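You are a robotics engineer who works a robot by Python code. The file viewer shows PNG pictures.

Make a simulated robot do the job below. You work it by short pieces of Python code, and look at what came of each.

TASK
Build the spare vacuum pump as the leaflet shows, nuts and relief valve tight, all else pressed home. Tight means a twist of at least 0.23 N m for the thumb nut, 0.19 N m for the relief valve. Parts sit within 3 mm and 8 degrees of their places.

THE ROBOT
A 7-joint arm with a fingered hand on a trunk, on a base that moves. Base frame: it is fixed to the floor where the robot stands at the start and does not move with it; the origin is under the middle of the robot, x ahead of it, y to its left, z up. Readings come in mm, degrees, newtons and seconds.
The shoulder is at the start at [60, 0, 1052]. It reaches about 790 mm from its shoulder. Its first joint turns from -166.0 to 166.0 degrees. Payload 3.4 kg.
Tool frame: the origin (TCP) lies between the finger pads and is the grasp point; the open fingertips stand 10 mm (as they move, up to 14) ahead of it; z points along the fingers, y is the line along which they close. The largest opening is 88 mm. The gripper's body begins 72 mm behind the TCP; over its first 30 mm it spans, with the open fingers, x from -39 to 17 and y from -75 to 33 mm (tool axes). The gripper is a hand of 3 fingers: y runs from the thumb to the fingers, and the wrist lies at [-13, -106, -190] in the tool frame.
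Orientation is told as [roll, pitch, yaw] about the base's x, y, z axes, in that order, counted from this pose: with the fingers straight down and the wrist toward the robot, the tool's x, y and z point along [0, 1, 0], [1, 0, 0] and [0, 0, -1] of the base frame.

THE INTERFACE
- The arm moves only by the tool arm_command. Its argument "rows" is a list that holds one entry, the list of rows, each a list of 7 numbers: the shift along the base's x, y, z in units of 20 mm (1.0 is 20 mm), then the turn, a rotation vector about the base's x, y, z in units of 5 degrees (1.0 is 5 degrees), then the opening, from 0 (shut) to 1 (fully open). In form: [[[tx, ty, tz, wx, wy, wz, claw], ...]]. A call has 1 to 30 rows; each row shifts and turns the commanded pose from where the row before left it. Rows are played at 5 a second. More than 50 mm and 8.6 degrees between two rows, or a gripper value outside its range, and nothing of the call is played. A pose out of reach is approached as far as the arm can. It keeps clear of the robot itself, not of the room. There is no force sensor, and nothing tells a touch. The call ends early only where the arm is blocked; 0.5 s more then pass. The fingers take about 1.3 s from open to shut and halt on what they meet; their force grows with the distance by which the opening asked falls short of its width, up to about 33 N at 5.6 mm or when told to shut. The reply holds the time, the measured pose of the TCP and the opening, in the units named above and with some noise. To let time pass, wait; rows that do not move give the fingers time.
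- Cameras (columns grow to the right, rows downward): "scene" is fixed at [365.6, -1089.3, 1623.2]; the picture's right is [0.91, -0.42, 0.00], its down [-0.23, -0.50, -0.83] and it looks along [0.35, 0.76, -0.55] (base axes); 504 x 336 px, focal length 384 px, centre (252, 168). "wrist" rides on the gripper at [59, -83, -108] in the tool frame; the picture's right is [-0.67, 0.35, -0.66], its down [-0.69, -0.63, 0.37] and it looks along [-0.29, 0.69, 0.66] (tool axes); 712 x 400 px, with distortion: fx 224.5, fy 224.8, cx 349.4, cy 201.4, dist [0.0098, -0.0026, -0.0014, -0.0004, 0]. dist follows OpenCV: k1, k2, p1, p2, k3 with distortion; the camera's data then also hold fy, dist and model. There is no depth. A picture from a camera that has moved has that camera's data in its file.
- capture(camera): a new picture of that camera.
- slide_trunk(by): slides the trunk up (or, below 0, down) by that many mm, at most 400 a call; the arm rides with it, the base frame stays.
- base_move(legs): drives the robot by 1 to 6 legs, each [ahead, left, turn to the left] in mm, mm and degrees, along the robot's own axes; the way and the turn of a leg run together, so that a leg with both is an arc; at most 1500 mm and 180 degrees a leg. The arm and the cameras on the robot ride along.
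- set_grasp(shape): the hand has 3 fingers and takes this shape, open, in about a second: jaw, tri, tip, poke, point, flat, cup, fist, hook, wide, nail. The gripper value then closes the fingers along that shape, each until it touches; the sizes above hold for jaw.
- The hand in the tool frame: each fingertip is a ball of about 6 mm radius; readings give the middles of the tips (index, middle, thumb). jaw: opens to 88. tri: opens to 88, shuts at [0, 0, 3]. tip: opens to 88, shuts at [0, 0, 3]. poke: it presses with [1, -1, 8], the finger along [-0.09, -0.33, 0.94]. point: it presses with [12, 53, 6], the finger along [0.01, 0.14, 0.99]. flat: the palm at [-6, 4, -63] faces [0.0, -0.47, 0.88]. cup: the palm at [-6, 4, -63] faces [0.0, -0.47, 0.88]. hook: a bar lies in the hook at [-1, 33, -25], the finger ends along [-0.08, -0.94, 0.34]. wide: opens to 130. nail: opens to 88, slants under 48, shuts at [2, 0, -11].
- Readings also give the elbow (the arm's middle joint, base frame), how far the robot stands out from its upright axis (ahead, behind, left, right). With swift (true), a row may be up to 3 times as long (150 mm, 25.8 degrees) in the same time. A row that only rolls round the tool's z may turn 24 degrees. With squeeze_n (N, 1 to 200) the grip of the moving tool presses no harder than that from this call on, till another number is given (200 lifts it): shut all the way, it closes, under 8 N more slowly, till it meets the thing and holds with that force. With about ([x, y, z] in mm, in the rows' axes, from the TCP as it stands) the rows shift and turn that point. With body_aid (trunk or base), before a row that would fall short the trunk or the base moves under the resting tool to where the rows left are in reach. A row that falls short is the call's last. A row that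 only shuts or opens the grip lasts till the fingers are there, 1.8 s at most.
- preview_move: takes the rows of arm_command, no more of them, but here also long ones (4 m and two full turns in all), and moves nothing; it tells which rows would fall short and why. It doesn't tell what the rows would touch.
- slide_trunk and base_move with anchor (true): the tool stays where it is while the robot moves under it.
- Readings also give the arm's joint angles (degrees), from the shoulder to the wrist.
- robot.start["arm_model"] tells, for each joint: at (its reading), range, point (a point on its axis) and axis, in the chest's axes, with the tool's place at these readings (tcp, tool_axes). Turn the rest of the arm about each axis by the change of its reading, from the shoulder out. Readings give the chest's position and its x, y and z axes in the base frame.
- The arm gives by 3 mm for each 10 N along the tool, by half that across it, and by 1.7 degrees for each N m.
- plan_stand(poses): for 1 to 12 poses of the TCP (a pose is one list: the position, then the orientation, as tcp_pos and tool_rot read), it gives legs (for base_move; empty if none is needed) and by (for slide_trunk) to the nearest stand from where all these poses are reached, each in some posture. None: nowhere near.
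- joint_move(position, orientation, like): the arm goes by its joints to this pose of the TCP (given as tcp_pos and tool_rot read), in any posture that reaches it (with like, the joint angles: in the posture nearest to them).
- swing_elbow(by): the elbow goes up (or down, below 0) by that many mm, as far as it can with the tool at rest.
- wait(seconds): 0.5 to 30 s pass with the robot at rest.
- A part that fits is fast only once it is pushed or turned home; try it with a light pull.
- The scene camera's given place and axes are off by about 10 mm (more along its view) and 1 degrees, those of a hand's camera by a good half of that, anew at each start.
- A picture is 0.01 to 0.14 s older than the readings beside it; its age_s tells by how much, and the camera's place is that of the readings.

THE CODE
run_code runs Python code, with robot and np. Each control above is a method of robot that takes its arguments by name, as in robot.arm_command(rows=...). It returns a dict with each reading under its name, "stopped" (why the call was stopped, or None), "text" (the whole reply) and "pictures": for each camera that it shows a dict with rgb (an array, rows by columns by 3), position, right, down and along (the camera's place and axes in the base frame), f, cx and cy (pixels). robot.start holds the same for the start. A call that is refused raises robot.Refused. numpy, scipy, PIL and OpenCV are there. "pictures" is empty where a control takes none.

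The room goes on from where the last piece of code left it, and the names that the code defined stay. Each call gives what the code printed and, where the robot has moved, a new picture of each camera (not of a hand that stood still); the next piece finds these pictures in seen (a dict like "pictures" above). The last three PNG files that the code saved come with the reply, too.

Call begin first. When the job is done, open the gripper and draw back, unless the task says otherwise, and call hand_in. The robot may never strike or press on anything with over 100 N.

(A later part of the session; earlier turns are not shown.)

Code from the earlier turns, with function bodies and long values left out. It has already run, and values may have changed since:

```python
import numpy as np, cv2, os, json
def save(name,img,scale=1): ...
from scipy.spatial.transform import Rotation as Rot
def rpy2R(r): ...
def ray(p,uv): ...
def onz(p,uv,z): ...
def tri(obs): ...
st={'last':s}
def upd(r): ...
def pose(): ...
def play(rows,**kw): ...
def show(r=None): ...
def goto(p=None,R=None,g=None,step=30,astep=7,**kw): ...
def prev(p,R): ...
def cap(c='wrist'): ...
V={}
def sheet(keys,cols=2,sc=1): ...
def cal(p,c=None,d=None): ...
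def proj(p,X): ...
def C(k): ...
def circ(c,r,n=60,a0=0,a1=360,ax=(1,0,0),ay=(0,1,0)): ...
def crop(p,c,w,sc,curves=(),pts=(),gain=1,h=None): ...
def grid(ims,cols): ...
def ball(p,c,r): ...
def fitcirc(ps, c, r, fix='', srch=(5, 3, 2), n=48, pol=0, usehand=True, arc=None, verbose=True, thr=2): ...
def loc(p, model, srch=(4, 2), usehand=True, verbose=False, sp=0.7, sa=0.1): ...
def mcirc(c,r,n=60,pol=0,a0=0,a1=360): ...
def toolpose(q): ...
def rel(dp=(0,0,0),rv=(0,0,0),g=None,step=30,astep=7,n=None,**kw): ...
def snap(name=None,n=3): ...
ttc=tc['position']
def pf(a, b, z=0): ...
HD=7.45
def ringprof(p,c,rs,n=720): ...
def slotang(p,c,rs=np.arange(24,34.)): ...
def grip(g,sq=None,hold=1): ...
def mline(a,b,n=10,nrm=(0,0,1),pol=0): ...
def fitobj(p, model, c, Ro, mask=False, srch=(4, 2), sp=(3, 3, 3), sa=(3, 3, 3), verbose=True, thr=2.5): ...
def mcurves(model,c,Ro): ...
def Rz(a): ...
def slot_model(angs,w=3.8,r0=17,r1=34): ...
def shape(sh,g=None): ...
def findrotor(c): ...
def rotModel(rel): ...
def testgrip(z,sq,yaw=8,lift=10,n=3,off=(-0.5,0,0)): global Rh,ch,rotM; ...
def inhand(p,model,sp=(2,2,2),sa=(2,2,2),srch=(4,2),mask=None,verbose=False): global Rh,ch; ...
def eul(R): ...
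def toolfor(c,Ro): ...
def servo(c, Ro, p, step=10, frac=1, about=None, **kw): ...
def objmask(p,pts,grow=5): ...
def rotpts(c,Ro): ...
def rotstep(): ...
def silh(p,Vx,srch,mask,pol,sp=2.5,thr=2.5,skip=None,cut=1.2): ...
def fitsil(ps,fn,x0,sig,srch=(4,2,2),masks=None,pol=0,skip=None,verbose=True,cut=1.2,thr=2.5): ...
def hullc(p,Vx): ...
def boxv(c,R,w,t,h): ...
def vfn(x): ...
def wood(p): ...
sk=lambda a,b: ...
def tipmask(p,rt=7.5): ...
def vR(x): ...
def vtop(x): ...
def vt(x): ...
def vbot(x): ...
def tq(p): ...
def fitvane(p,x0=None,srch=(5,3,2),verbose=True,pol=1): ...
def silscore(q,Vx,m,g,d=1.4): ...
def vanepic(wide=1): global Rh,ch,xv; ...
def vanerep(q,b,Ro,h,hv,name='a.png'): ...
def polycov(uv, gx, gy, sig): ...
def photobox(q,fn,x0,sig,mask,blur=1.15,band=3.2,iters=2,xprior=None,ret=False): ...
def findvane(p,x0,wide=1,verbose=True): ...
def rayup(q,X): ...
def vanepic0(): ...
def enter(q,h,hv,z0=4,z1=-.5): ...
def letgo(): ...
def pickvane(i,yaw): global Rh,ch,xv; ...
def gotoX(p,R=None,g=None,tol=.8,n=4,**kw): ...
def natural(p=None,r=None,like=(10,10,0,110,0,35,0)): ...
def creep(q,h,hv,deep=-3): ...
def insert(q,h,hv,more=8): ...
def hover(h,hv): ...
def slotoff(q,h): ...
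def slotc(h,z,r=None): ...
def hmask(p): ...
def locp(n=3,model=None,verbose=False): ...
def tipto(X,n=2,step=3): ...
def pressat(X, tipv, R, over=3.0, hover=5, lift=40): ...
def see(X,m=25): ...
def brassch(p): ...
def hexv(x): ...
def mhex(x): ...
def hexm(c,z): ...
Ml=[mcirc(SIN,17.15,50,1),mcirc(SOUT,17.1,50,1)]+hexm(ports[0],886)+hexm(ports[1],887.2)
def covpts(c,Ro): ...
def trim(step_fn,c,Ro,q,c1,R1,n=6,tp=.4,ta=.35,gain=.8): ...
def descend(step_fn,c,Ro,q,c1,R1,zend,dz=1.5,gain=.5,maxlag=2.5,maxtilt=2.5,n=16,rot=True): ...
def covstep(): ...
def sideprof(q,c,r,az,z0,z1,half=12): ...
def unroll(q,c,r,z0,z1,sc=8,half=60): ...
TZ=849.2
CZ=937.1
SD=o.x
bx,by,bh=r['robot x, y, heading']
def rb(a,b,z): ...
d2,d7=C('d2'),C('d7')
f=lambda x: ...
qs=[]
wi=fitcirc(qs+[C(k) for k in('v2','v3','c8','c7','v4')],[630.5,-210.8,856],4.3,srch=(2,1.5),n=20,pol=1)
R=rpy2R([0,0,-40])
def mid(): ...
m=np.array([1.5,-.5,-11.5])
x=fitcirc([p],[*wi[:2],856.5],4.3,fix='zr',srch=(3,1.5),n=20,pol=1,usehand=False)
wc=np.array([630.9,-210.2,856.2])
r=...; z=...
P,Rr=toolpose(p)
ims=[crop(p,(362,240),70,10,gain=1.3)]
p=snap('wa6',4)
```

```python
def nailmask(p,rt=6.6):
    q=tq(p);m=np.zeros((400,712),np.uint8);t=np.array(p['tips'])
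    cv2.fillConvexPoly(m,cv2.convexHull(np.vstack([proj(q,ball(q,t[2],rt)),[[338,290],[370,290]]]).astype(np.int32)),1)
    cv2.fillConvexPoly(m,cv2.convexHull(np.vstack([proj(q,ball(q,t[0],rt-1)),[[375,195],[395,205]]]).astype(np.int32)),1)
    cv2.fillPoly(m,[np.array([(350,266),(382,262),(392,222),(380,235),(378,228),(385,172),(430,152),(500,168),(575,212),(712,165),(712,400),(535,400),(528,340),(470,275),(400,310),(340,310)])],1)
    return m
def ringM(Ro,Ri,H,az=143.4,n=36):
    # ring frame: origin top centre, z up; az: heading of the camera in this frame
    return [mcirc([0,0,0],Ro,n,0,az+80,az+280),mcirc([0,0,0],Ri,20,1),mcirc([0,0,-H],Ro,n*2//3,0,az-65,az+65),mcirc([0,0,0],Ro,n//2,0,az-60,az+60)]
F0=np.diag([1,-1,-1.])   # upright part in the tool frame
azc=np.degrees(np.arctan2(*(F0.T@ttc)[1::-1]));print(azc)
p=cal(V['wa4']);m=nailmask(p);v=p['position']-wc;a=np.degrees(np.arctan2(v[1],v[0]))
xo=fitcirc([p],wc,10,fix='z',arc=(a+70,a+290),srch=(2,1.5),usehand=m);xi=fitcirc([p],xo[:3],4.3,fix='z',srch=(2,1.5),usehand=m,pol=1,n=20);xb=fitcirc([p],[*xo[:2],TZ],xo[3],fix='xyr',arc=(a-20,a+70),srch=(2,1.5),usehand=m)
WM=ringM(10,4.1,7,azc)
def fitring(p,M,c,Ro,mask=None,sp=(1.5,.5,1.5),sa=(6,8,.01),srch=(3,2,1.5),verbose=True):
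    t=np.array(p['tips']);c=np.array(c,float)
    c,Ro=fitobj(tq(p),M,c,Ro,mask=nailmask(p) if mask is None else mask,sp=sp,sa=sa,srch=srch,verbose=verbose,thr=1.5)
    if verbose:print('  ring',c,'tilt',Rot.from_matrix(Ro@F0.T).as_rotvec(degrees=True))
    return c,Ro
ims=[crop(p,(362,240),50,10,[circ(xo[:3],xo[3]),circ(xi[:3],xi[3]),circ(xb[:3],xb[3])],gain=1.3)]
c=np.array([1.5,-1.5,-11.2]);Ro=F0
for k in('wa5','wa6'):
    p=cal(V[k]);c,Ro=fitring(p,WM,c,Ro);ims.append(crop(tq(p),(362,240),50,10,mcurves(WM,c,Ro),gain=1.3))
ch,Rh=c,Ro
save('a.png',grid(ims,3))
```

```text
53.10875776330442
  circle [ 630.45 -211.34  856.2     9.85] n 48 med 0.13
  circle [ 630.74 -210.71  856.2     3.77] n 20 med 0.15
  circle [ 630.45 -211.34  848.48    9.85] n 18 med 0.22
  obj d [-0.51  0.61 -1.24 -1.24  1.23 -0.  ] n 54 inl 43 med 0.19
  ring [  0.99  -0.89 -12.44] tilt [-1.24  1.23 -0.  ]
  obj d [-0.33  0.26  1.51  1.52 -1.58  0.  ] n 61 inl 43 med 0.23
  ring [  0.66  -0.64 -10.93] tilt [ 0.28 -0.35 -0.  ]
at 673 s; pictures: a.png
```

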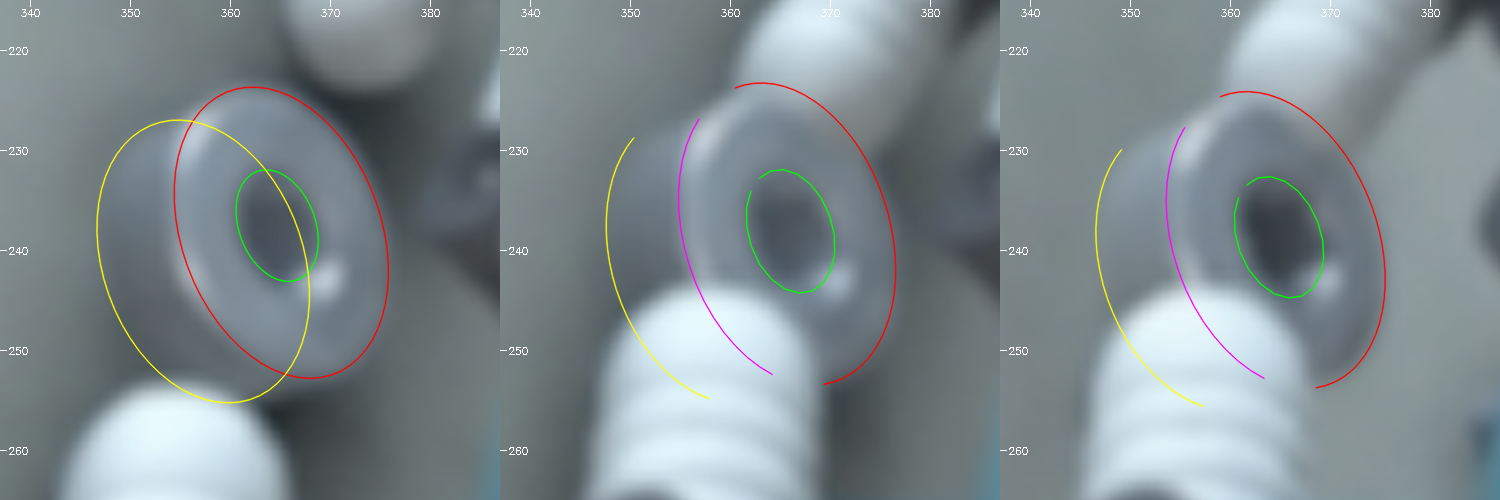

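```python
ST=[np.r_[pf(58*np.cos(np.radians(a)),58*np.sin(np.radians(a)))[:2]+[.3,.2],952.4] for a in(0,120,240)]
CC=np.array([591.2,232.0,CZ])
Mc=[mcirc(CC,70,110,-1),mcirc(CC+[0,0,19.7],14.8,24,1)]+Ml
def ringstep(M,Rr_=10,H=7,verbose=False,fit=True,model=None,maskf=nailmask,**kw):
    global ch,Rh
    p=snap(n=3)
    if fit:ch,Rh=fitring(p,M,ch,Rh,mask=maskf(p),verbose=verbose,**kw)
    P,Rr=toolpose(p);pts=P+(ch+np.vstack([circ([0,0,0],Rr_,16),circ([0,0,-H],Rr_,16)])@Rh.T)@Rr.T
    m=objmask(p,pts,4)|maskf(p)
    q=loc(p,model or Mc,usehand=m,sp=.45,sa=.05,verbose=verbose);P,Rr=toolpose(q)
    return q,P+Rr@ch,Rr@Rh
def upright(Ro):
    # nearest upright orientation
    z=Ro[:,2];ax=np.cross(z,[0,0,1.]);n=np.linalg.norm(ax)
    return Ro if n<1e-9 else Rot.from_rotvec(ax/n*np.arcsin(n)).as_matrix()@Ro
def tilt(Ro):return np.degrees(np.arccos(min(1,Ro[2,2])))
rel([0,0,130],step=20)
S=ST[2];yaw=-22.5
pt,Rn=toolfor(S+[0,0,50],Rz(yaw+90));goto(pt,Rn,step=25)
pt,Rn=toolfor(S+[0,0,20],Rz(yaw+90));show(goto(pt,Rn,step=10))
q,c1,R1=ringstep(WM,verbose=True,sp=(1,.3,.4));print(c1-S,tilt(R1),q['tips'])
save('a.png',grid([crop(q,(350,245),70,10,mcurves(WM,c1,R1)+[circ(S,3.5)],gain=1.3),crop(q,(290,230),280,2.5,[m[0] for m in Mc])],2))
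```

```text
t 680.4 tcp [570.7, 177.4, 962.3] rot [0.2, -0.5, -22.5] w 13.4 j [-3.5, 0.0, -5.7, 127.8, -43.7, 24.3, 64.3] stop None
  obj d [ 0.23  0.17 -0.12  2.8   1.07  0.  ] n 56 inl 40 med 0.11
  ring [  0.89  -0.47 -11.05] tilt [ 3.08  0.72 -0.01]
  loc [-0.5  -0.57 -0.56 -0.02  0.07  0.07] n 183 inl 150 med 0.22
[ 0.93 -0.53 20.3 ] 2.7948322621158814 [[2.0, 11.7, -11.2], [-7.1, -2.4, -48.6], [3.3, -15.1, -11.4]]
at 680 s; pictures: scene, wrist, a.png
```

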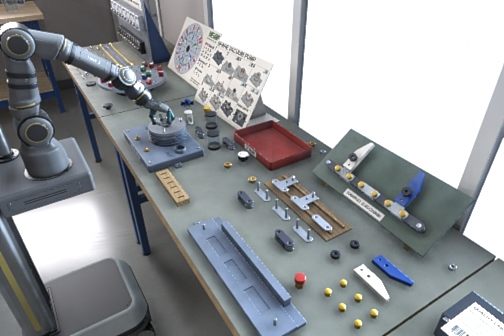

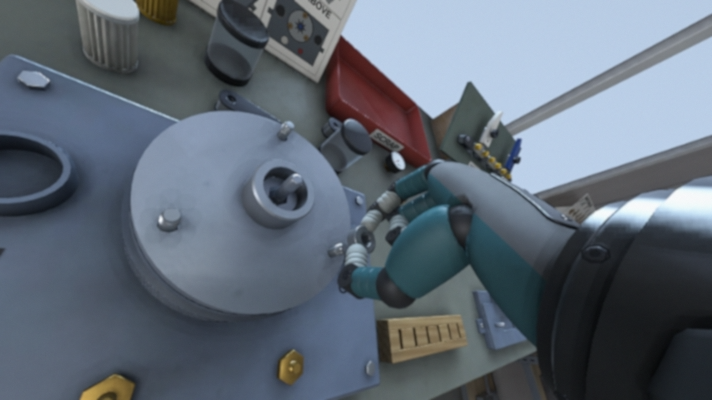

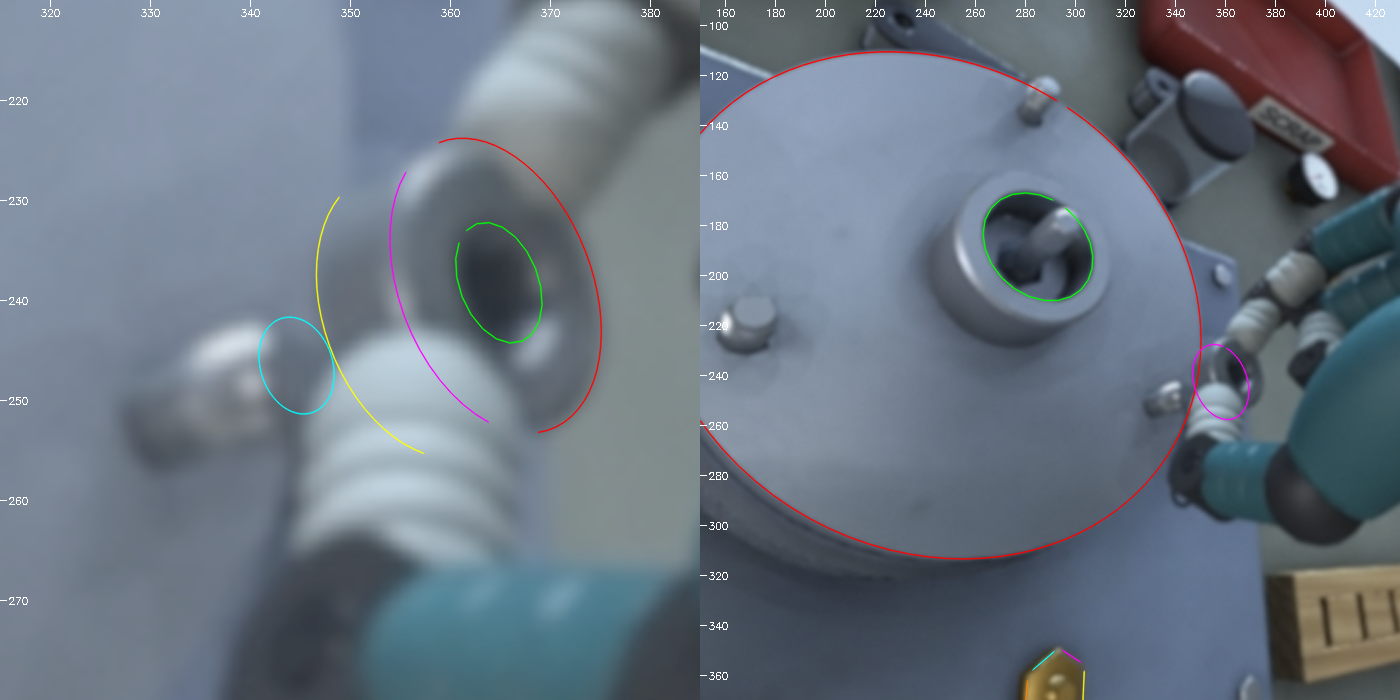

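```python
def seatring(S,M,H,zend,R_=10,start=2.,dz=1.3,maxlag=2.2,maskf=nailmask,model=None,n=30,tol=.45):
    # S: top of the pin. lowers the held ring until its top is under zend
    def stp():return ringstep(M,R_,H,fit=False,maskf=maskf,model=model)
    q,c1,R1=stp();bot=c1-R1[:,2]*H
    rel(S+[0,0,start+1.5]-bot,step=4);lag=0;zp=None
    for i in range(n):
        q,c1,R1=stp();bot=c1-R1[:,2]*H;e=S-bot
        if zp is not None:lag=max(0,lag*.85+(bot[2]-zp-d[2]))
        print('  e %.2f %.2f up %.2f lag %.1f'%(-e[0],-e[1],-e[2],lag))
        if c1[2]<zend:return True,q,c1,R1
        if lag>maxlag:print('resist');return False,q,c1,R1
        up=-e[2];good=np.linalg.norm(e[:2])<tol
        d=np.r_[e[:2]*(.6 if up>-2 else .25),-(dz if up>-2 else 2*dz) if (good or up>start+1 or up<-.5) else 0];zp=bot[2]
        play([[*(d/20),0,0,0,st['g']],[0,0,0,0,0,0,st['g']]])
    return False,q,c1,R1
ok,q,c1,R1=seatring(S,WM,7,953)
save('a.png',crop(q,(355,242),70,10,mcurves(WM,c1,R1)+[circ(S,3.5)],gain=1.3))
```

```text
e -0.50 -0.33 up 3.55 lag 0.0
  e -0.11 -0.57 up 3.12 lag 0.9
  e 0.43 -0.59 up 1.76 lag 0.7
  e -0.05 -0.15 up 0.46 lag 0.0
  e 0.30 -0.08 up -0.68 lag 0.2
  e -0.18 0.35 up -1.82 lag 0.3
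  e -0.12 -0.50 up -3.01 lag 0.4
  e 0.42 -0.42 up -4.99 lag 0.9
  e -0.22 0.21 up -8.19 lag 0.2
at 686 s; pictures: scene, wrist, a.png
```

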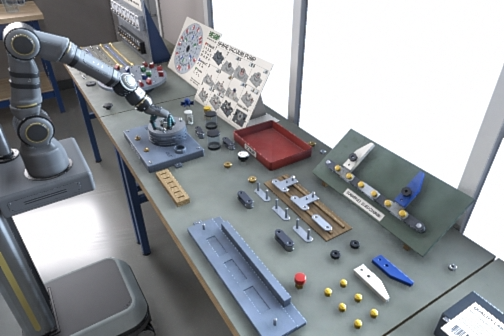

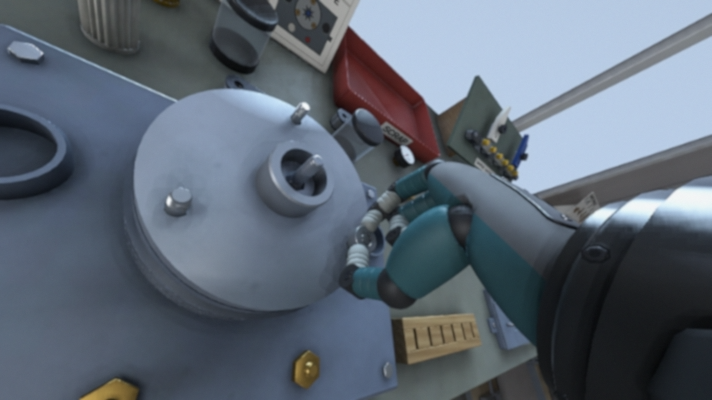

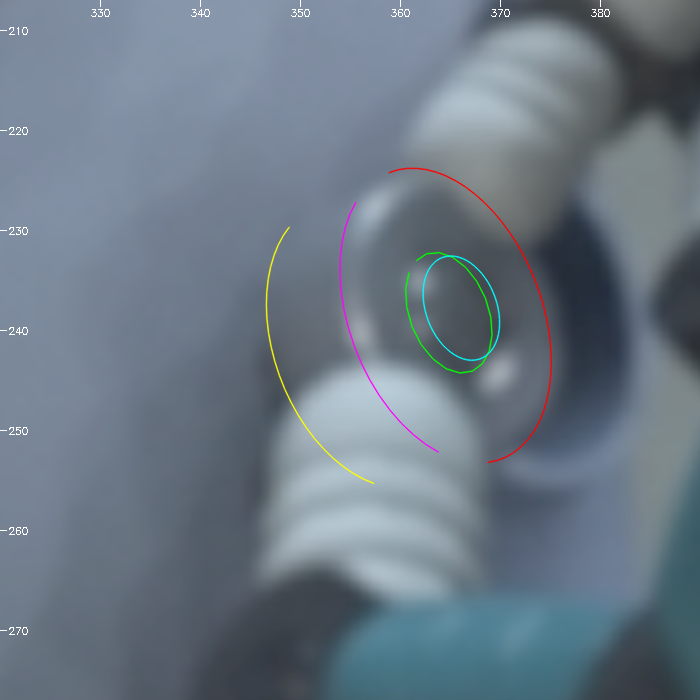

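```python
def pushdown(maxd,lagstop=1.6,stp=1.5):
    z=pose()[0][2];z0=z
    while z0-z<maxd:
        r=rel([0,0,-stp]);z-=stp
        if r['stopped'] or r['tcp_pos'][2]-z>lagstop:break
    print('pushed to',r['tcp_pos'],'lag %.1f'%(r['tcp_pos'][2]-z));return r['tcp_pos'][2]-z
lag=pushdown(12);rel([0,0,lag]);grip(.36,hold=1);rel([0,0,35],step=10);q=locp(4,Mc)
save('a.png',crop(q,S,70,10,[circ([*S[:2],CZ+7],10),circ(S,3.5)],gain=1.3))
```

```text
pushed to [568.5, 177.0, 933.4] lag 2.7
grip 31.7 [[1.6, 21.2, -9.7], [-6.8, -3.0, -40.6], [1.7, -23.1, -11.8]] [569.4, 175.0, 934.1]
at 694 s; pictures: scene, wrist, a.png
```

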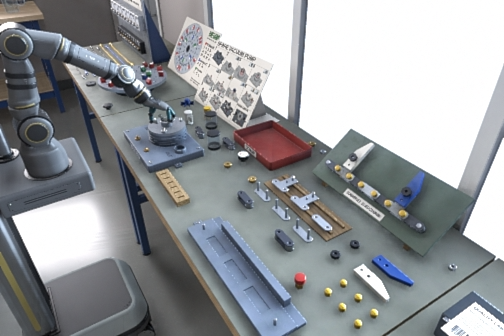

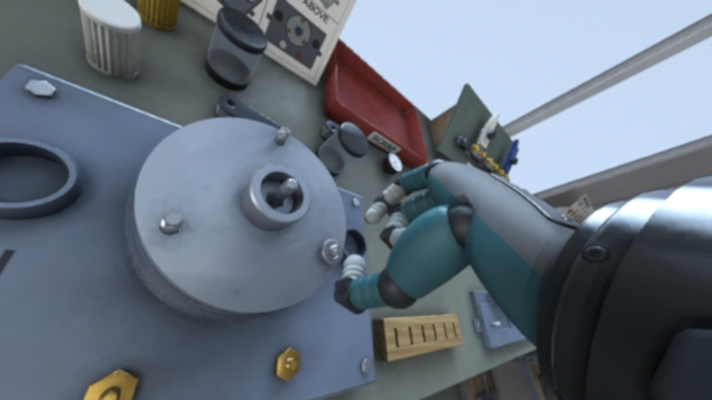

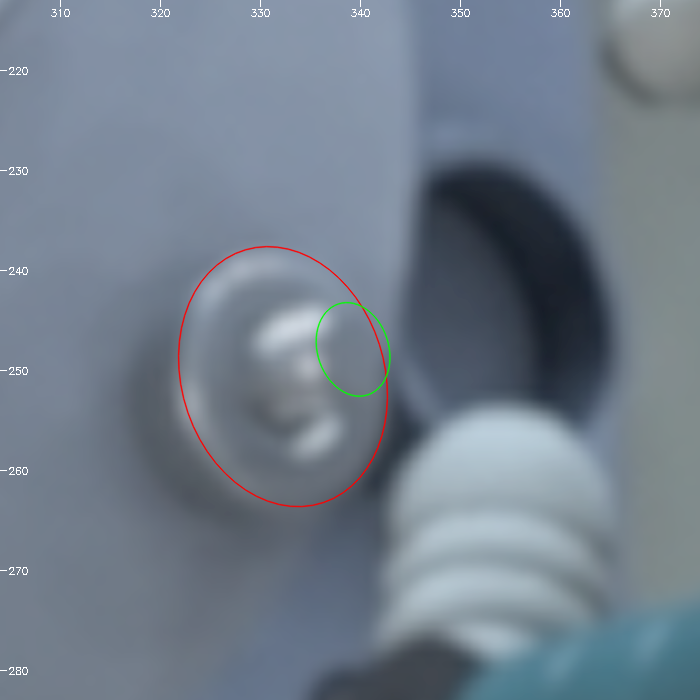

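```python
rel([0,0,80]);shape('tri')
outs=[]
for n,pp,r in[('f1',[480,-150,1120],[0,25,-100]),('f2',[430,-50,1080],[0,30,-135]),('f3',[450,-200,1100],[25,20,-70])]:
    t=prev(pp,r)
    if 'every row' not in t:print(n,t[:250]);continue
    show(goto(pp,r));snap(n);outs.append(n)
save('a.png',sheet(outs,1),1.7)
```

```text
t 698.6 tcp [481.0, -151.1, 1118.0] rot [0.3, 25.4, -99.6] w 82.7 j [28.3, 24.1, -37.3, 65.8, 6.1, 86.1, 45.7] stop None
t 700.4 tcp [428.4, -52.8, 1079.4] rot [-0.1, 29.7, -135.3] w 82.7 j [10.0, -3.5, -37.6, 101.9, -9.6, 81.8, 97.2] stop None
t 703.4 tcp [451.0, -200.4, 1101.8] rot [25.0, 19.9, -70.0] w 82.7 j [36.9, 17.6, -43.1, 82.6, 34.3, 66.8, 4.6] stop None
at 703 s; pictures: scene, wrist
```

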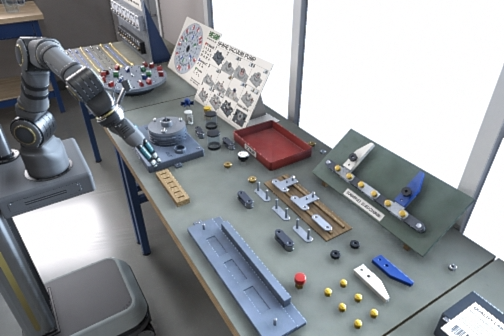

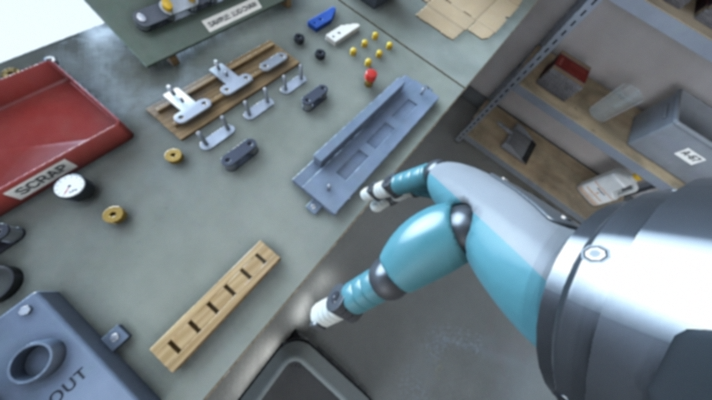

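```python
save('a.png',V['f1']['rgb'],2);save('b.png',V['f2']['rgb'],2)
```

```text
at 703 s; pictures: a.png, b.png
```

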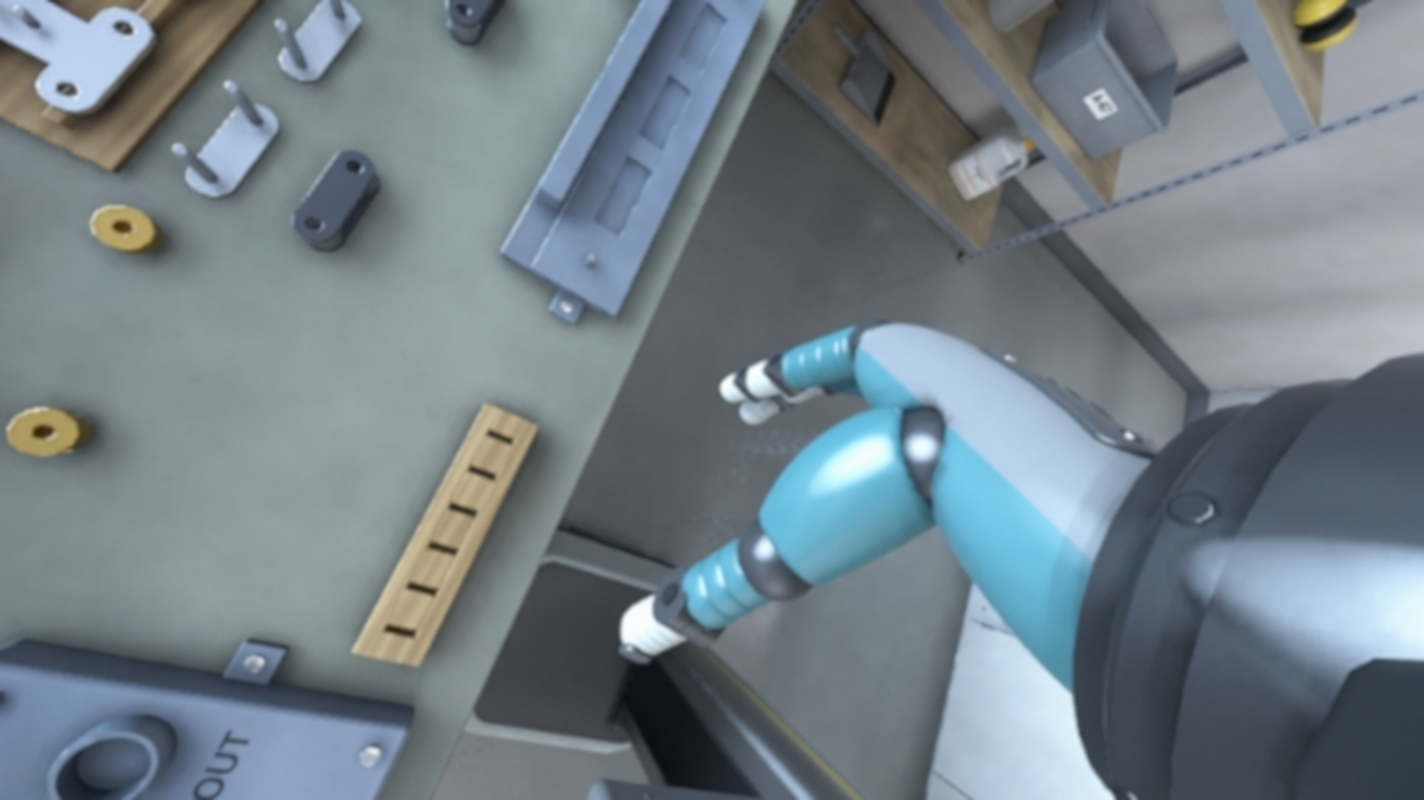

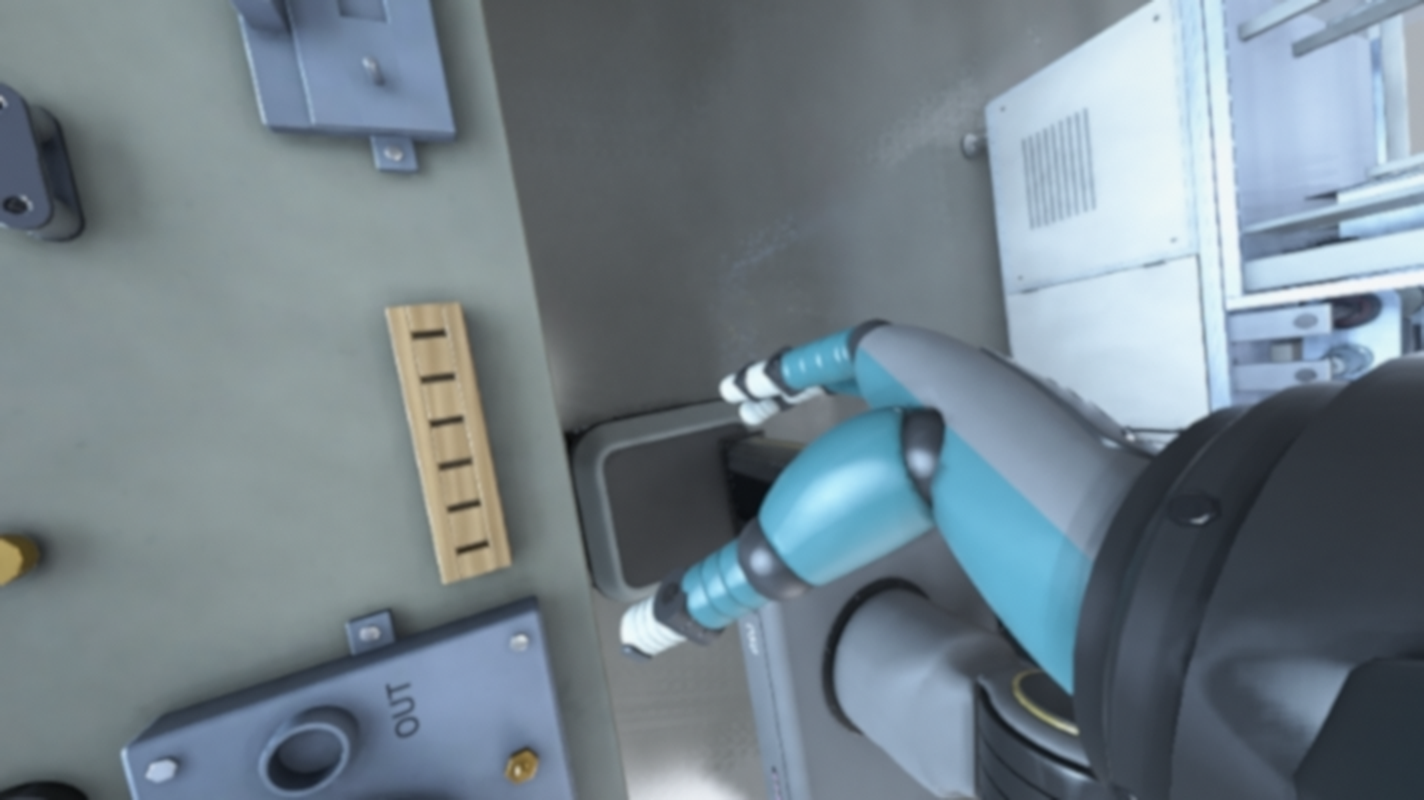

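```python
def lineaz(obs):
    A=[];b=[];Rb=Rz(bh)
    for p,uv in obs:
        o,v=ray(p,uv);o=Rb.T@(o-[bx,by,0]);v=Rb.T@v;n=np.array([v[2],-v[0]]);n/=np.linalg.norm(n);A.append(n);b.append(n@o[[0,2]])
    x=np.linalg.lstsq(np.array(A),np.array(b),rcond=None)[0];return x,np.array(A)@x-b
f2=C('f2')
print('bottom',lineaz([(f2,(370,313)),(f2,(385,398)),(d2,(2,90)),(d2,(175,77)),(d7,(390,362)),(d7,(383,398))]))
print('top',lineaz([(f2,(388,305)),(f2,(402,398)),(d2,(2,20)),(d2,(175,29)),(d7,(428,366)),(d7,(428,398))]))
def inrb(p,uv,a):
    o,v=ray(p,uv);o=Rz(bh).T@(o-[bx,by,0]);v=Rz(bh).T@v;return o+v*(a-o[0])/v[0]
print(inrb(d2,(186,60),160),inrb(d7,(410,357),160))
for uv in[(493,75),(505,165)]:print('machine',onz(f2,uv,50))
for uv in[(481,129),(388,37)]:print('shelf',onz(C('f1'),uv,0))
print('edge',[onz(f2,uv,TZ) for uv in[(242,2),(272,165),(312,398)]],onz(C('f1'),(396,2),TZ))
print('jig',tri([(f2,(228,68)),(C('f1'),(308,158)),(C('f3'),(335,214))]))
```

```text
bottom (array([169.63, 813.64]), array([ 0.75, -0.73, -0.12,  0.05, -0.67,  0.73]))
top (array([168.37, 890.22]), array([-1.  ,  0.85,  1.11, -0.82,  1.38, -1.53]))
[160.   197.77 833.7 ] [ 160.   -102.52  847.3 ]
machine [-1254.93  -970.58    50.  ]
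machine [-1376.28  -282.44    50.  ]
shelf [ -676.7 -1775.2     0. ]
shelf [  431.63 -1679.14     0.  ]
edge [array([ 492.74, -377.51,  849.2 ]), array([ 462.53, -138.49,  849.2 ]), array([416.13, 252.78, 849.2 ])] [ 542.11 -727.14  849.2 ]
jig (array([ 515.48, -276.37,  855.17]), [1.8, 1.4, 1.6])
at 703 s; pictures: none, as the robot has not moved
```

```python
E0=np.array([462.5,-138.5]);nT=np.array([np.cos(np.radians(HD)),np.sin(np.radians(HD))]);uT=np.array([-nT[1],nT[0]])
def ds(p):return np.array([(np.array(p[:2])-E0)@nT,(np.array(p[:2])-E0)@uT])
def baseto(d,s_,hd=HD,**kw):
    x,y,hh=st['last']['robot x, y, heading'];t=E0+d*nT+s_*uT;v=Rz(hh).T@[t[0]-x,t[1]-y,0]
    r=upd(robot.base_move(legs=[[float(v[0]),float(v[1]),float(hd-hh)]],**kw));b=r['robot x, y, heading']
    print('base',b,'d,s',ds(b),'t',r['time'],'stop',r['stopped'],'chest',r['chest position'][2]);return r
goto([520,0,1100],[0,0,-20]);natural([560,200,1100],[0,0,8],like=(0,0,0,100,0,45,0))
r=upd(robot.slide_trunk(by=65));print(r['chest position'],r['trunk travel left (down, up)'],r['tcp_pos'])
print(ds(r['robot x, y, heading']))
baseto(-290,15);baseto(-200,15)
```

```text
t 707.3 tcp [561.7, 201.2, 1099.0] rot [-0.1, 0.2, 7.9] w 82.7 j [4.4, -12.0, -3.4, 112.5, 5.9, 43.1, -11.1] stop None
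[107.5, 166.7, 1117.3] [-590.0, 0.0] [559.8, 200.2, 1165.1]
[-311.5   347.32]
base [166.7, -163.2, 7.8] d,s [-296.51   13.86] t 710.8 stop None chest 1117.1
base [268.3, -151.8, 7.3] d,s [-194.29   11.99] t 712.1 stop None chest 1115.9
at 712 s; pictures: scene, wrist
```

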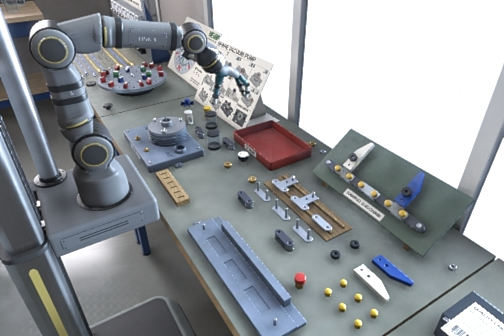

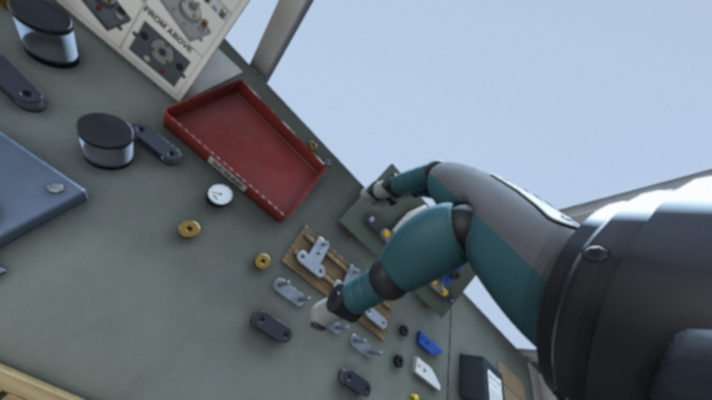

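```python
outs=[]
for n,pp,r in[('f4',[640,-330,1080],[0,10,-130]),('f5',[620,60,1090],[0,20,130])]:
    t=prev(pp,r)
    if 'every row' not in t:print(n,t[:250]);continue
    if n=='f5':goto([720,-100,1150],[0,0,0])
    show(goto(pp,r));snap(n);outs.append(n)
bx,by,bh=st['last']['robot x, y, heading']
pl=lambda z:np.array([rb(170,-150,z),rb(170,150,z)])
for i,k in enumerate(outs):save('ab'[i]+'.png',crop(C(k),(356,200),712,2,[pl(879),pl(956)],h=400))
```

```text
t 716.6 tcp [642.4, -330.7, 1079.5] rot [0.1, 10.0, -129.8] w 82.7 j [35.3, 8.3, 8.8, 103.8, -27.0, 79.4, 118.5] stop None
f5 would fall short: row 10, 11, 12, 13 (row 10: joint 6, 7 at its end (1 is at the shoulder); short by 17.0 mm and 5.0 degrees; another posture of the arm reaches the last pose; with body_aid the robot looks for a place from which the rows are in reach
at 717 s; pictures: scene, wrist, a.png
```

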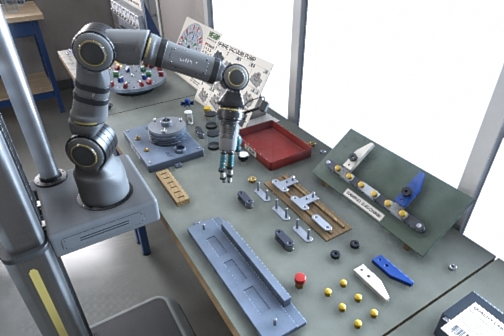

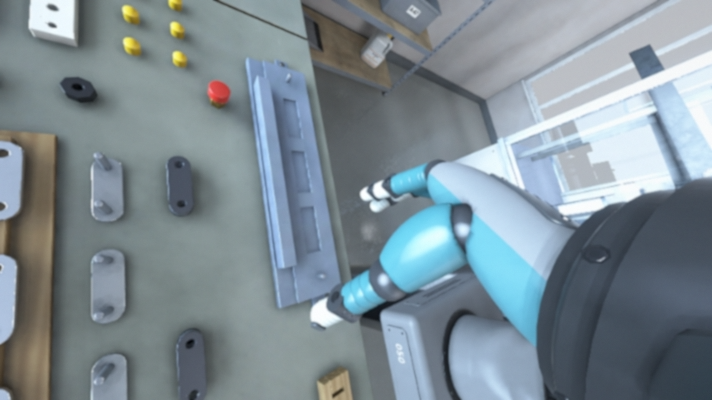

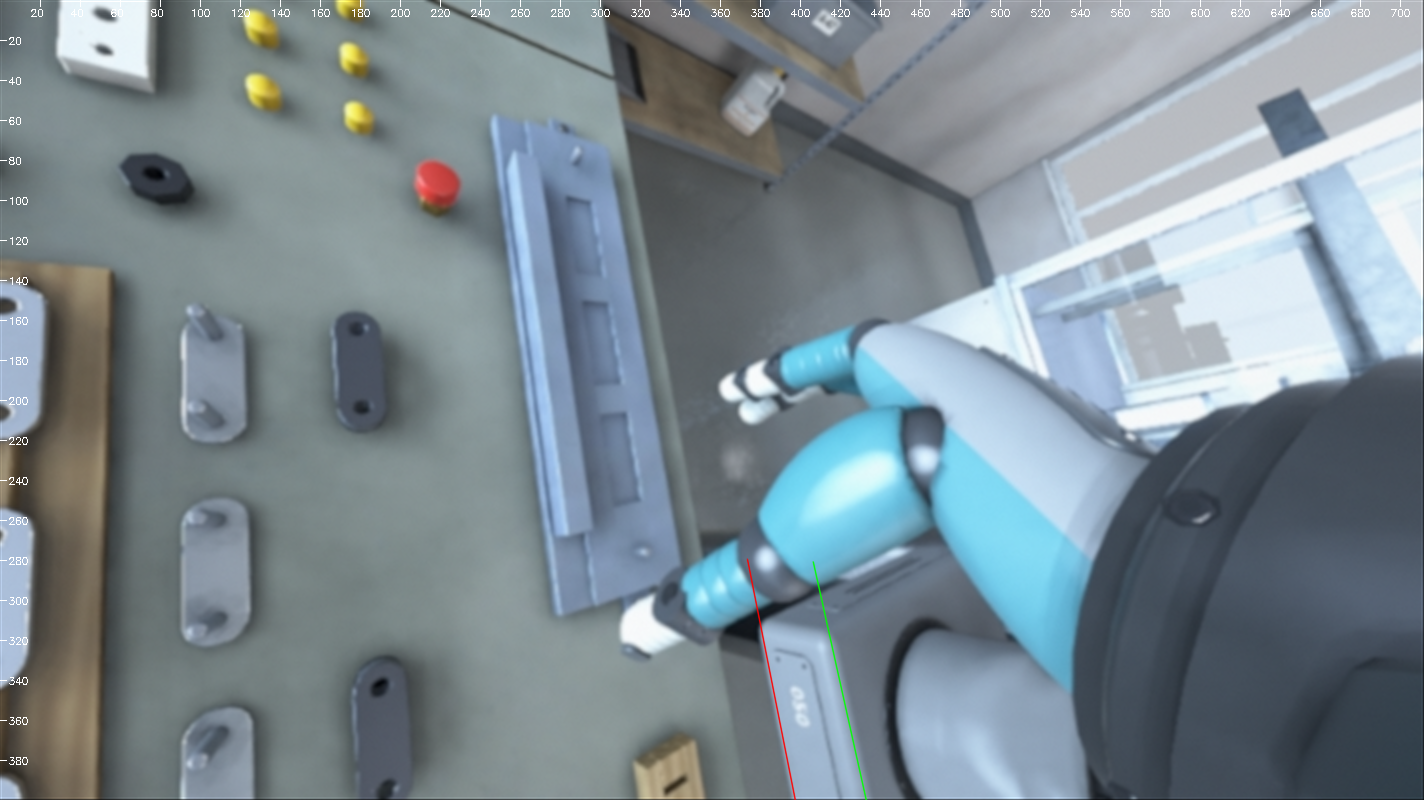

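```python
goto([680,-200,1150],[0,0,-40]);goto([720,-90,1150],[0,0,8])
baseto(-195,-30);r=baseto(-135,-30)
if not r['stopped']:r=baseto(-100,-30)
if not r['stopped']:r=baseto(-75,-30)
save('a.png',crop(cal(dict(cap('scene')),np.zeros(6),SD),(140,200),200,5,h=150))
```

```text
base [272.2, -193.4, 7.1] d,s [-195.81  -29.76] t 722.6 stop None chest 1116.3
base [335.3, -186.3, 7.6] d,s [-132.32  -30.9 ] t 723.7 stop None chest 1115.2
base [365.5, -179.0, 7.7] d,s [-101.43  -27.58] t 724.9 stop None chest 1115.6
base [392.1, -174.7, 7.2] d,s [-74.5  -26.77] t 726.0 stop None chest 1116.4
at 726 s; pictures: scene, wrist, a.png
```

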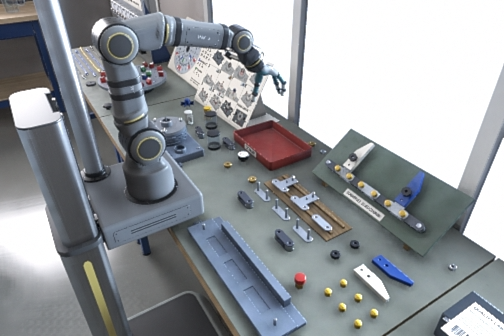

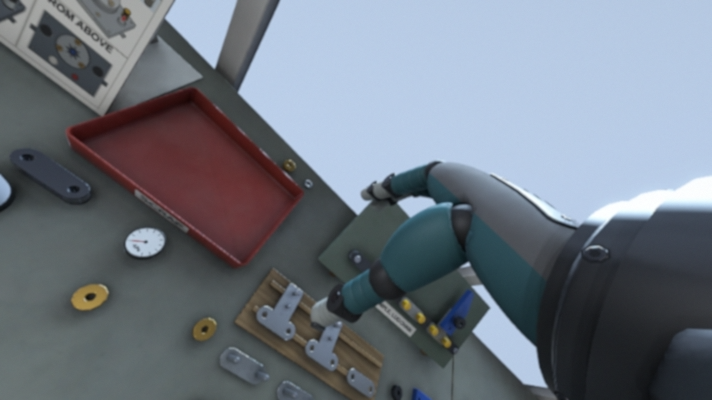

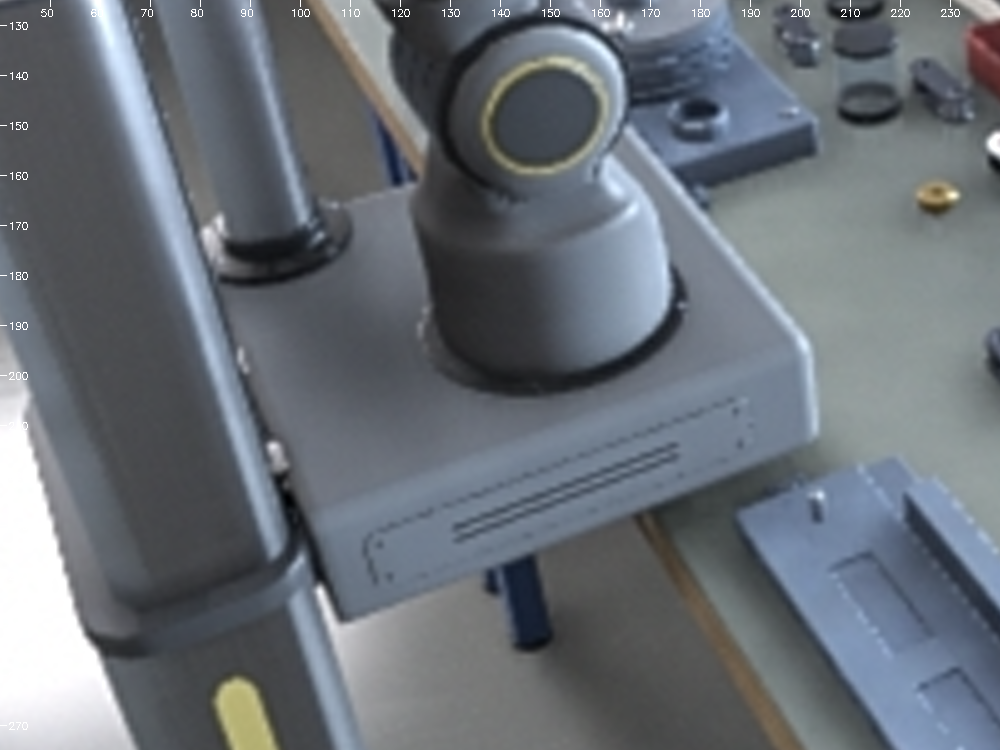

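```python
qs=[]
for n,pp,r in[('x1',[1060,-80,1010],[0,0,8]),('x2',[1095,-55,950],[0,0,25]),('x3',[1100,-75,940],[0,0,0])]:
    t=prev(pp,r)
    if 'every row' not in t:print(n,t[:250]);continue
    show(goto(pp,r,step=20));qs.append(snap(n,4));print(st['last']['chest position'])
save('a.png',grid([crop(q,[1100,-45,856],220,3.4,[],[[1105,-76,856],[1096,-11,862]],gain=1.3,h=180) for q in qs],2))
```

```text
t 729.6 tcp [1059.2, -80.6, 1010.2] rot [0.0, 0.1, 8.2] w 82.7 j [-0.9, 44.4, -2.5, 66.4, 4.4, 32.4, -3.9] stop None
[391.4, -177.2, 1116.4]
t 731.0 tcp [1095.0, -56.4, 950.2] rot [-0.3, -0.2, 24.6] w 82.7 j [5.4, 63.7, 9.4, 44.4, 6.3, 37.3, -24.8] stop None
[392.5, -177.3, 1116.2]
t 732.5 tcp [1100.5, -75.8, 939.7] rot [0.6, 0.1, 0.2] w 82.7 j [-4.9, 62.1, -8.8, 49.3, 3.6, 32.3, 8.3] stop None
[392.4, -177.3, 1116.2]
at 732 s; pictures: scene, wrist, a.png
```

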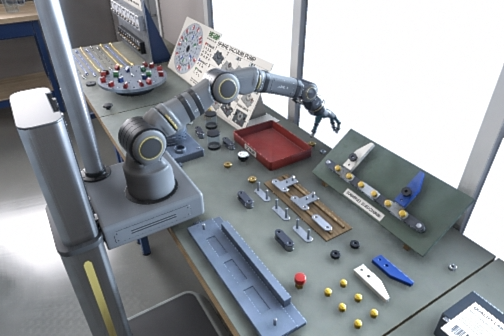

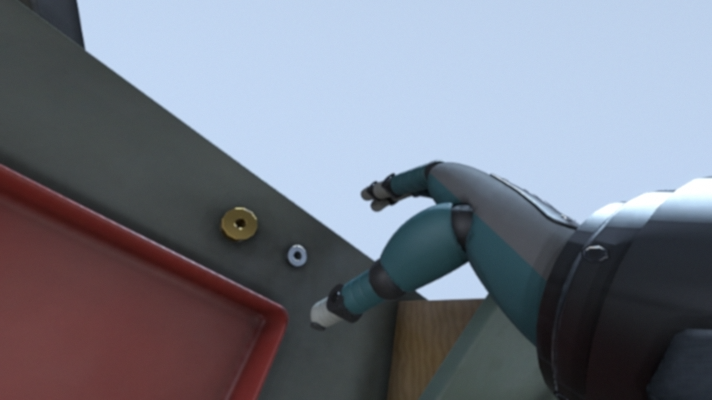

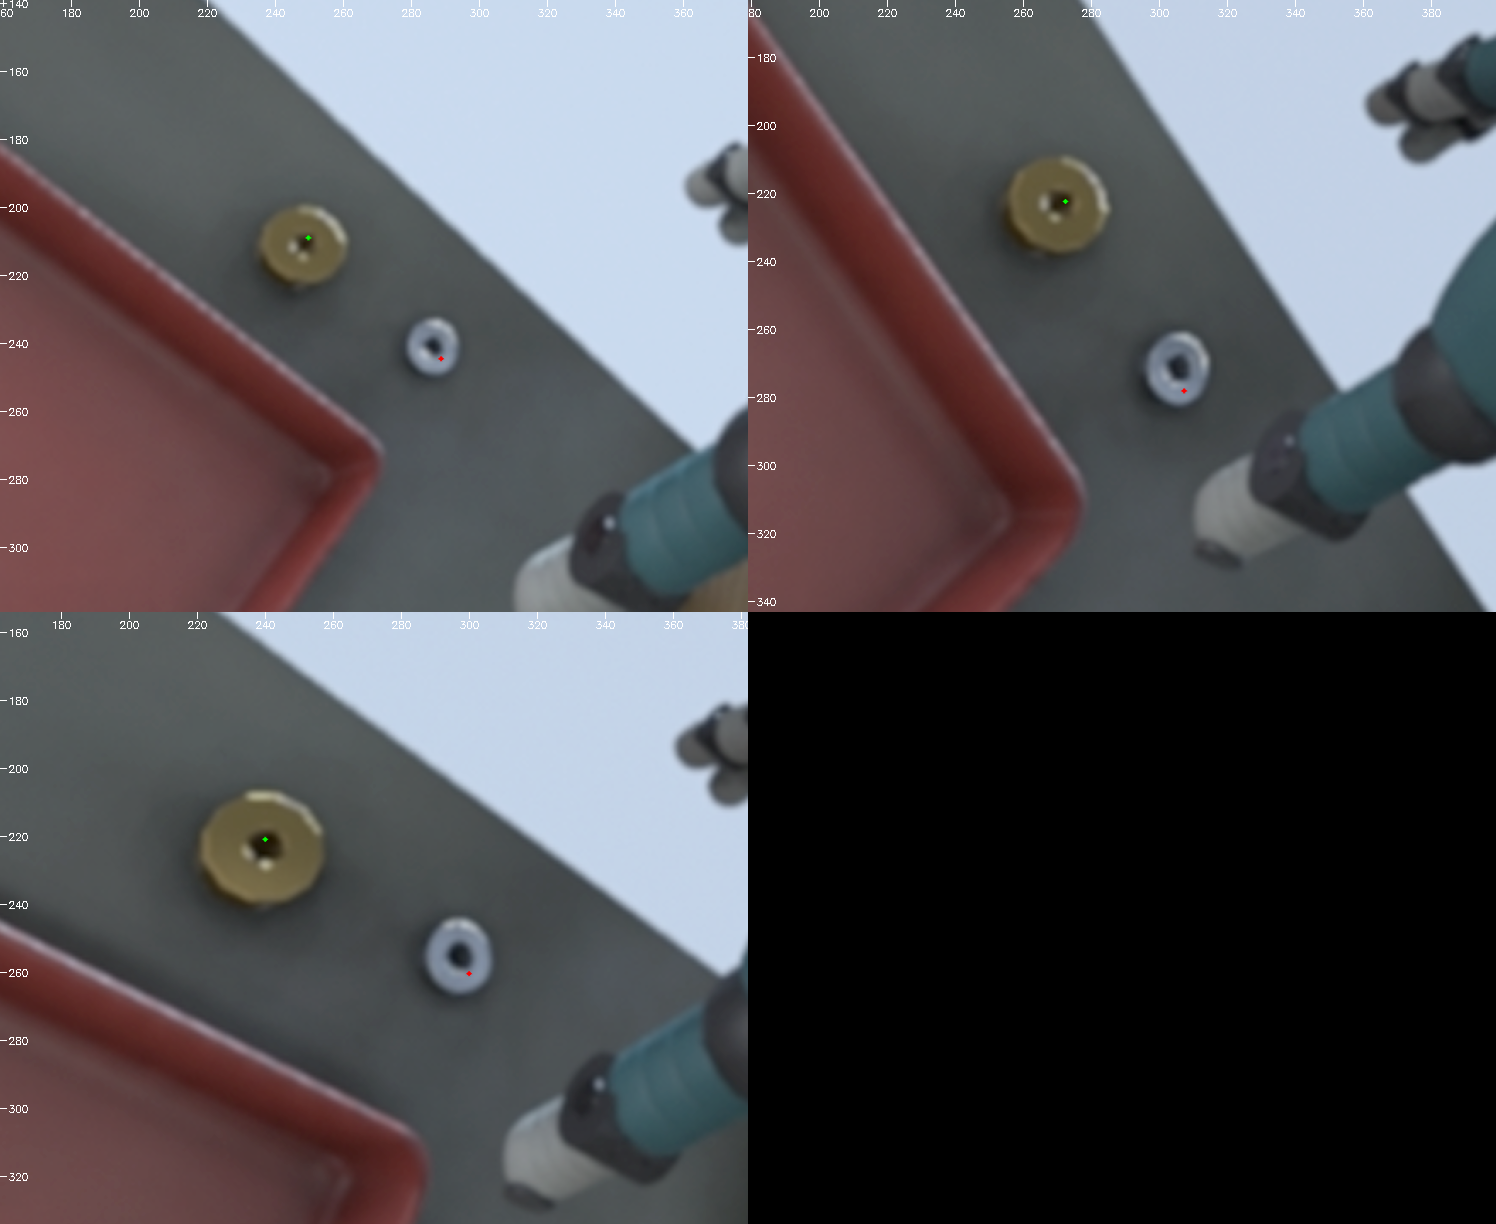

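```python
w2=fitcirc(qs,[1105.5,-71.5,856.2],9.85,fix='r',arc='far',srch=(3,2,1.5),n=24);w2b=fitcirc(qs,[*w2[:2],856.2],3.9,fix='zr',pol=1,srch=(2,1.5),n=20)
n3=fitcirc([brassch(q) for q in qs],[1095,-12,862],15,arc='far',srch=(3,2,1.5),n=30,pol=-1)
c=tri([(qs[0],(270,272)),(qs[1],(277,307)),(qs[2],(287,313))]);print('tray corner',c,ds(c[0]))
for q,uv in[(qs[2],(160,246)),(qs[2],(280,305)),(qs[2],(262,398)),(qs[0],(160,184))]:print('wall',onz(q,uv,c[0][2]),ds(onz(q,uv,c[0][2])))
print('stand',onz(qs[2],(398,302),TZ),onz(qs[2],(388,398),TZ),ds(w2),ds(n3))
```

```text
circle [1104.42  -68.79  861.44    9.85] n 72 med 0.26
  circle [1107.04  -70.16  856.2     3.9 ] n 55 med 0.5
  circle [1089.27  -12.33  871.56   13.06] n 83 med 0.3
tray corner (array([1049.63,  -72.78,  897.16]), [1.8, 1.9, 1.4]) [590.69 -10.96]
wall [1041.97    9.41  897.16] [593.75  71.53]
wall [1052.21  -66.63  897.16] [594.05  -5.2 ]
wall [1008.99  -85.45  897.16] [548.75 -18.25]
wall [1034.51   46.61  897.16] [591.18 109.38]
stand [1148.3  -222.67  849.2 ] [1053.13 -237.27  849.2 ] [645.54 -14.11] [637.84  43.83]
at 732 s; pictures: none, as the robot has not moved
```

```python
goto([1030,-70,1010],[0,0,20])
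r=baseto(-25,-27)
R=rpy2R([0,0,52]);w=np.array([1106.5,-70,856.2])
print(prev(np.r_[w[:2],845],R)[:200])
goto([1090,-70,1000],R);shape('nail',.36)
mN=np.array([1.4,-.6,-11.3])
def findring(w,r=3.9,R_=9.85,n=4,show_=True):
    p=snap(n=n);m=nailmask(p) if st['last']['shape']=='nail' else hmask(p)
    M=[mcirc([0,0,0],r,20,1)];v=p['position']-w;a=np.degrees(np.arctan2(v[1],v[0]));M.append(mcirc([0,0,0],R_,30,0,a+80,a+280))
    c,_=fitobj(p,M,w,np.eye(3),mask=m,srch=(5,3,1.5),sp=(4,4,.01),sa=(.01,.01,.01),thr=1.5)
    return p,c,M
show(gotoX(np.r_[w[:2],TZ+70]-R@mN,R,step=15));p,c,M=findring(w);print(c);i0=crop(p,c,160,4.5,mcurves(M,c,np.eye(3)),gain=1.4)
show(gotoX(np.r_[c[:2],TZ+28]-R@mN,R,step=10));p,c,M=findring(c);print(c,p['tips'])
save('a.png',grid([i0,crop(p,c,160,4.5,mcurves(M,c,np.eye(3)),gain=1.4)],2))
```

```text
base [440.2, -172.9, 7.4] d,s [-26.57 -31.22] t 735.0 stop None chest 1117.0
every row is in reach
fingertips at the last pose, as now bent (base frame): [[1131.0, -27.0, 845.0], [1142.0, -35.0, 843.0], [1075.0, -110.0, 846.0]]
grip 32.5 [[1.1, 22.1, -11.2], [-7.4, -2.0, -39.8], [0.9, -23.3, -11.0]] [1090.2, -71.1, 1001.8]
t 743.6 tcp [1108.8, -71.7, 908.2] rot [-0.1, 0.1, 52.1] w 32.8 j [18.3, 69.1, 25.9, 46.0, 8.8, 45.9, -62.4] stop None
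  obj d [ 1.36 -0.95  0.    0.   -0.   -0.  ] n 50 inl 42 med 0.13
[1107.86  -70.95  856.2 ]
t 747.6 tcp [1109.5, -73.2, 866.8] rot [-0.2, 0.3, 52.2] w 32.8 j [17.7, 75.3, 25.9, 42.4, 8.7, 44.1, -64.8] stop None
  obj d [ 0.9   1.07  0.    0.   -0.    0.  ] n 50 inl 38 med 0.15
[1108.76  -69.89  856.2 ] [[1.1, 22.1, -11.2], [-7.1, -2.5, -38.6], [0.2, -22.4, -10.7]]
at 748 s; pictures: scene, wrist, a.png
```

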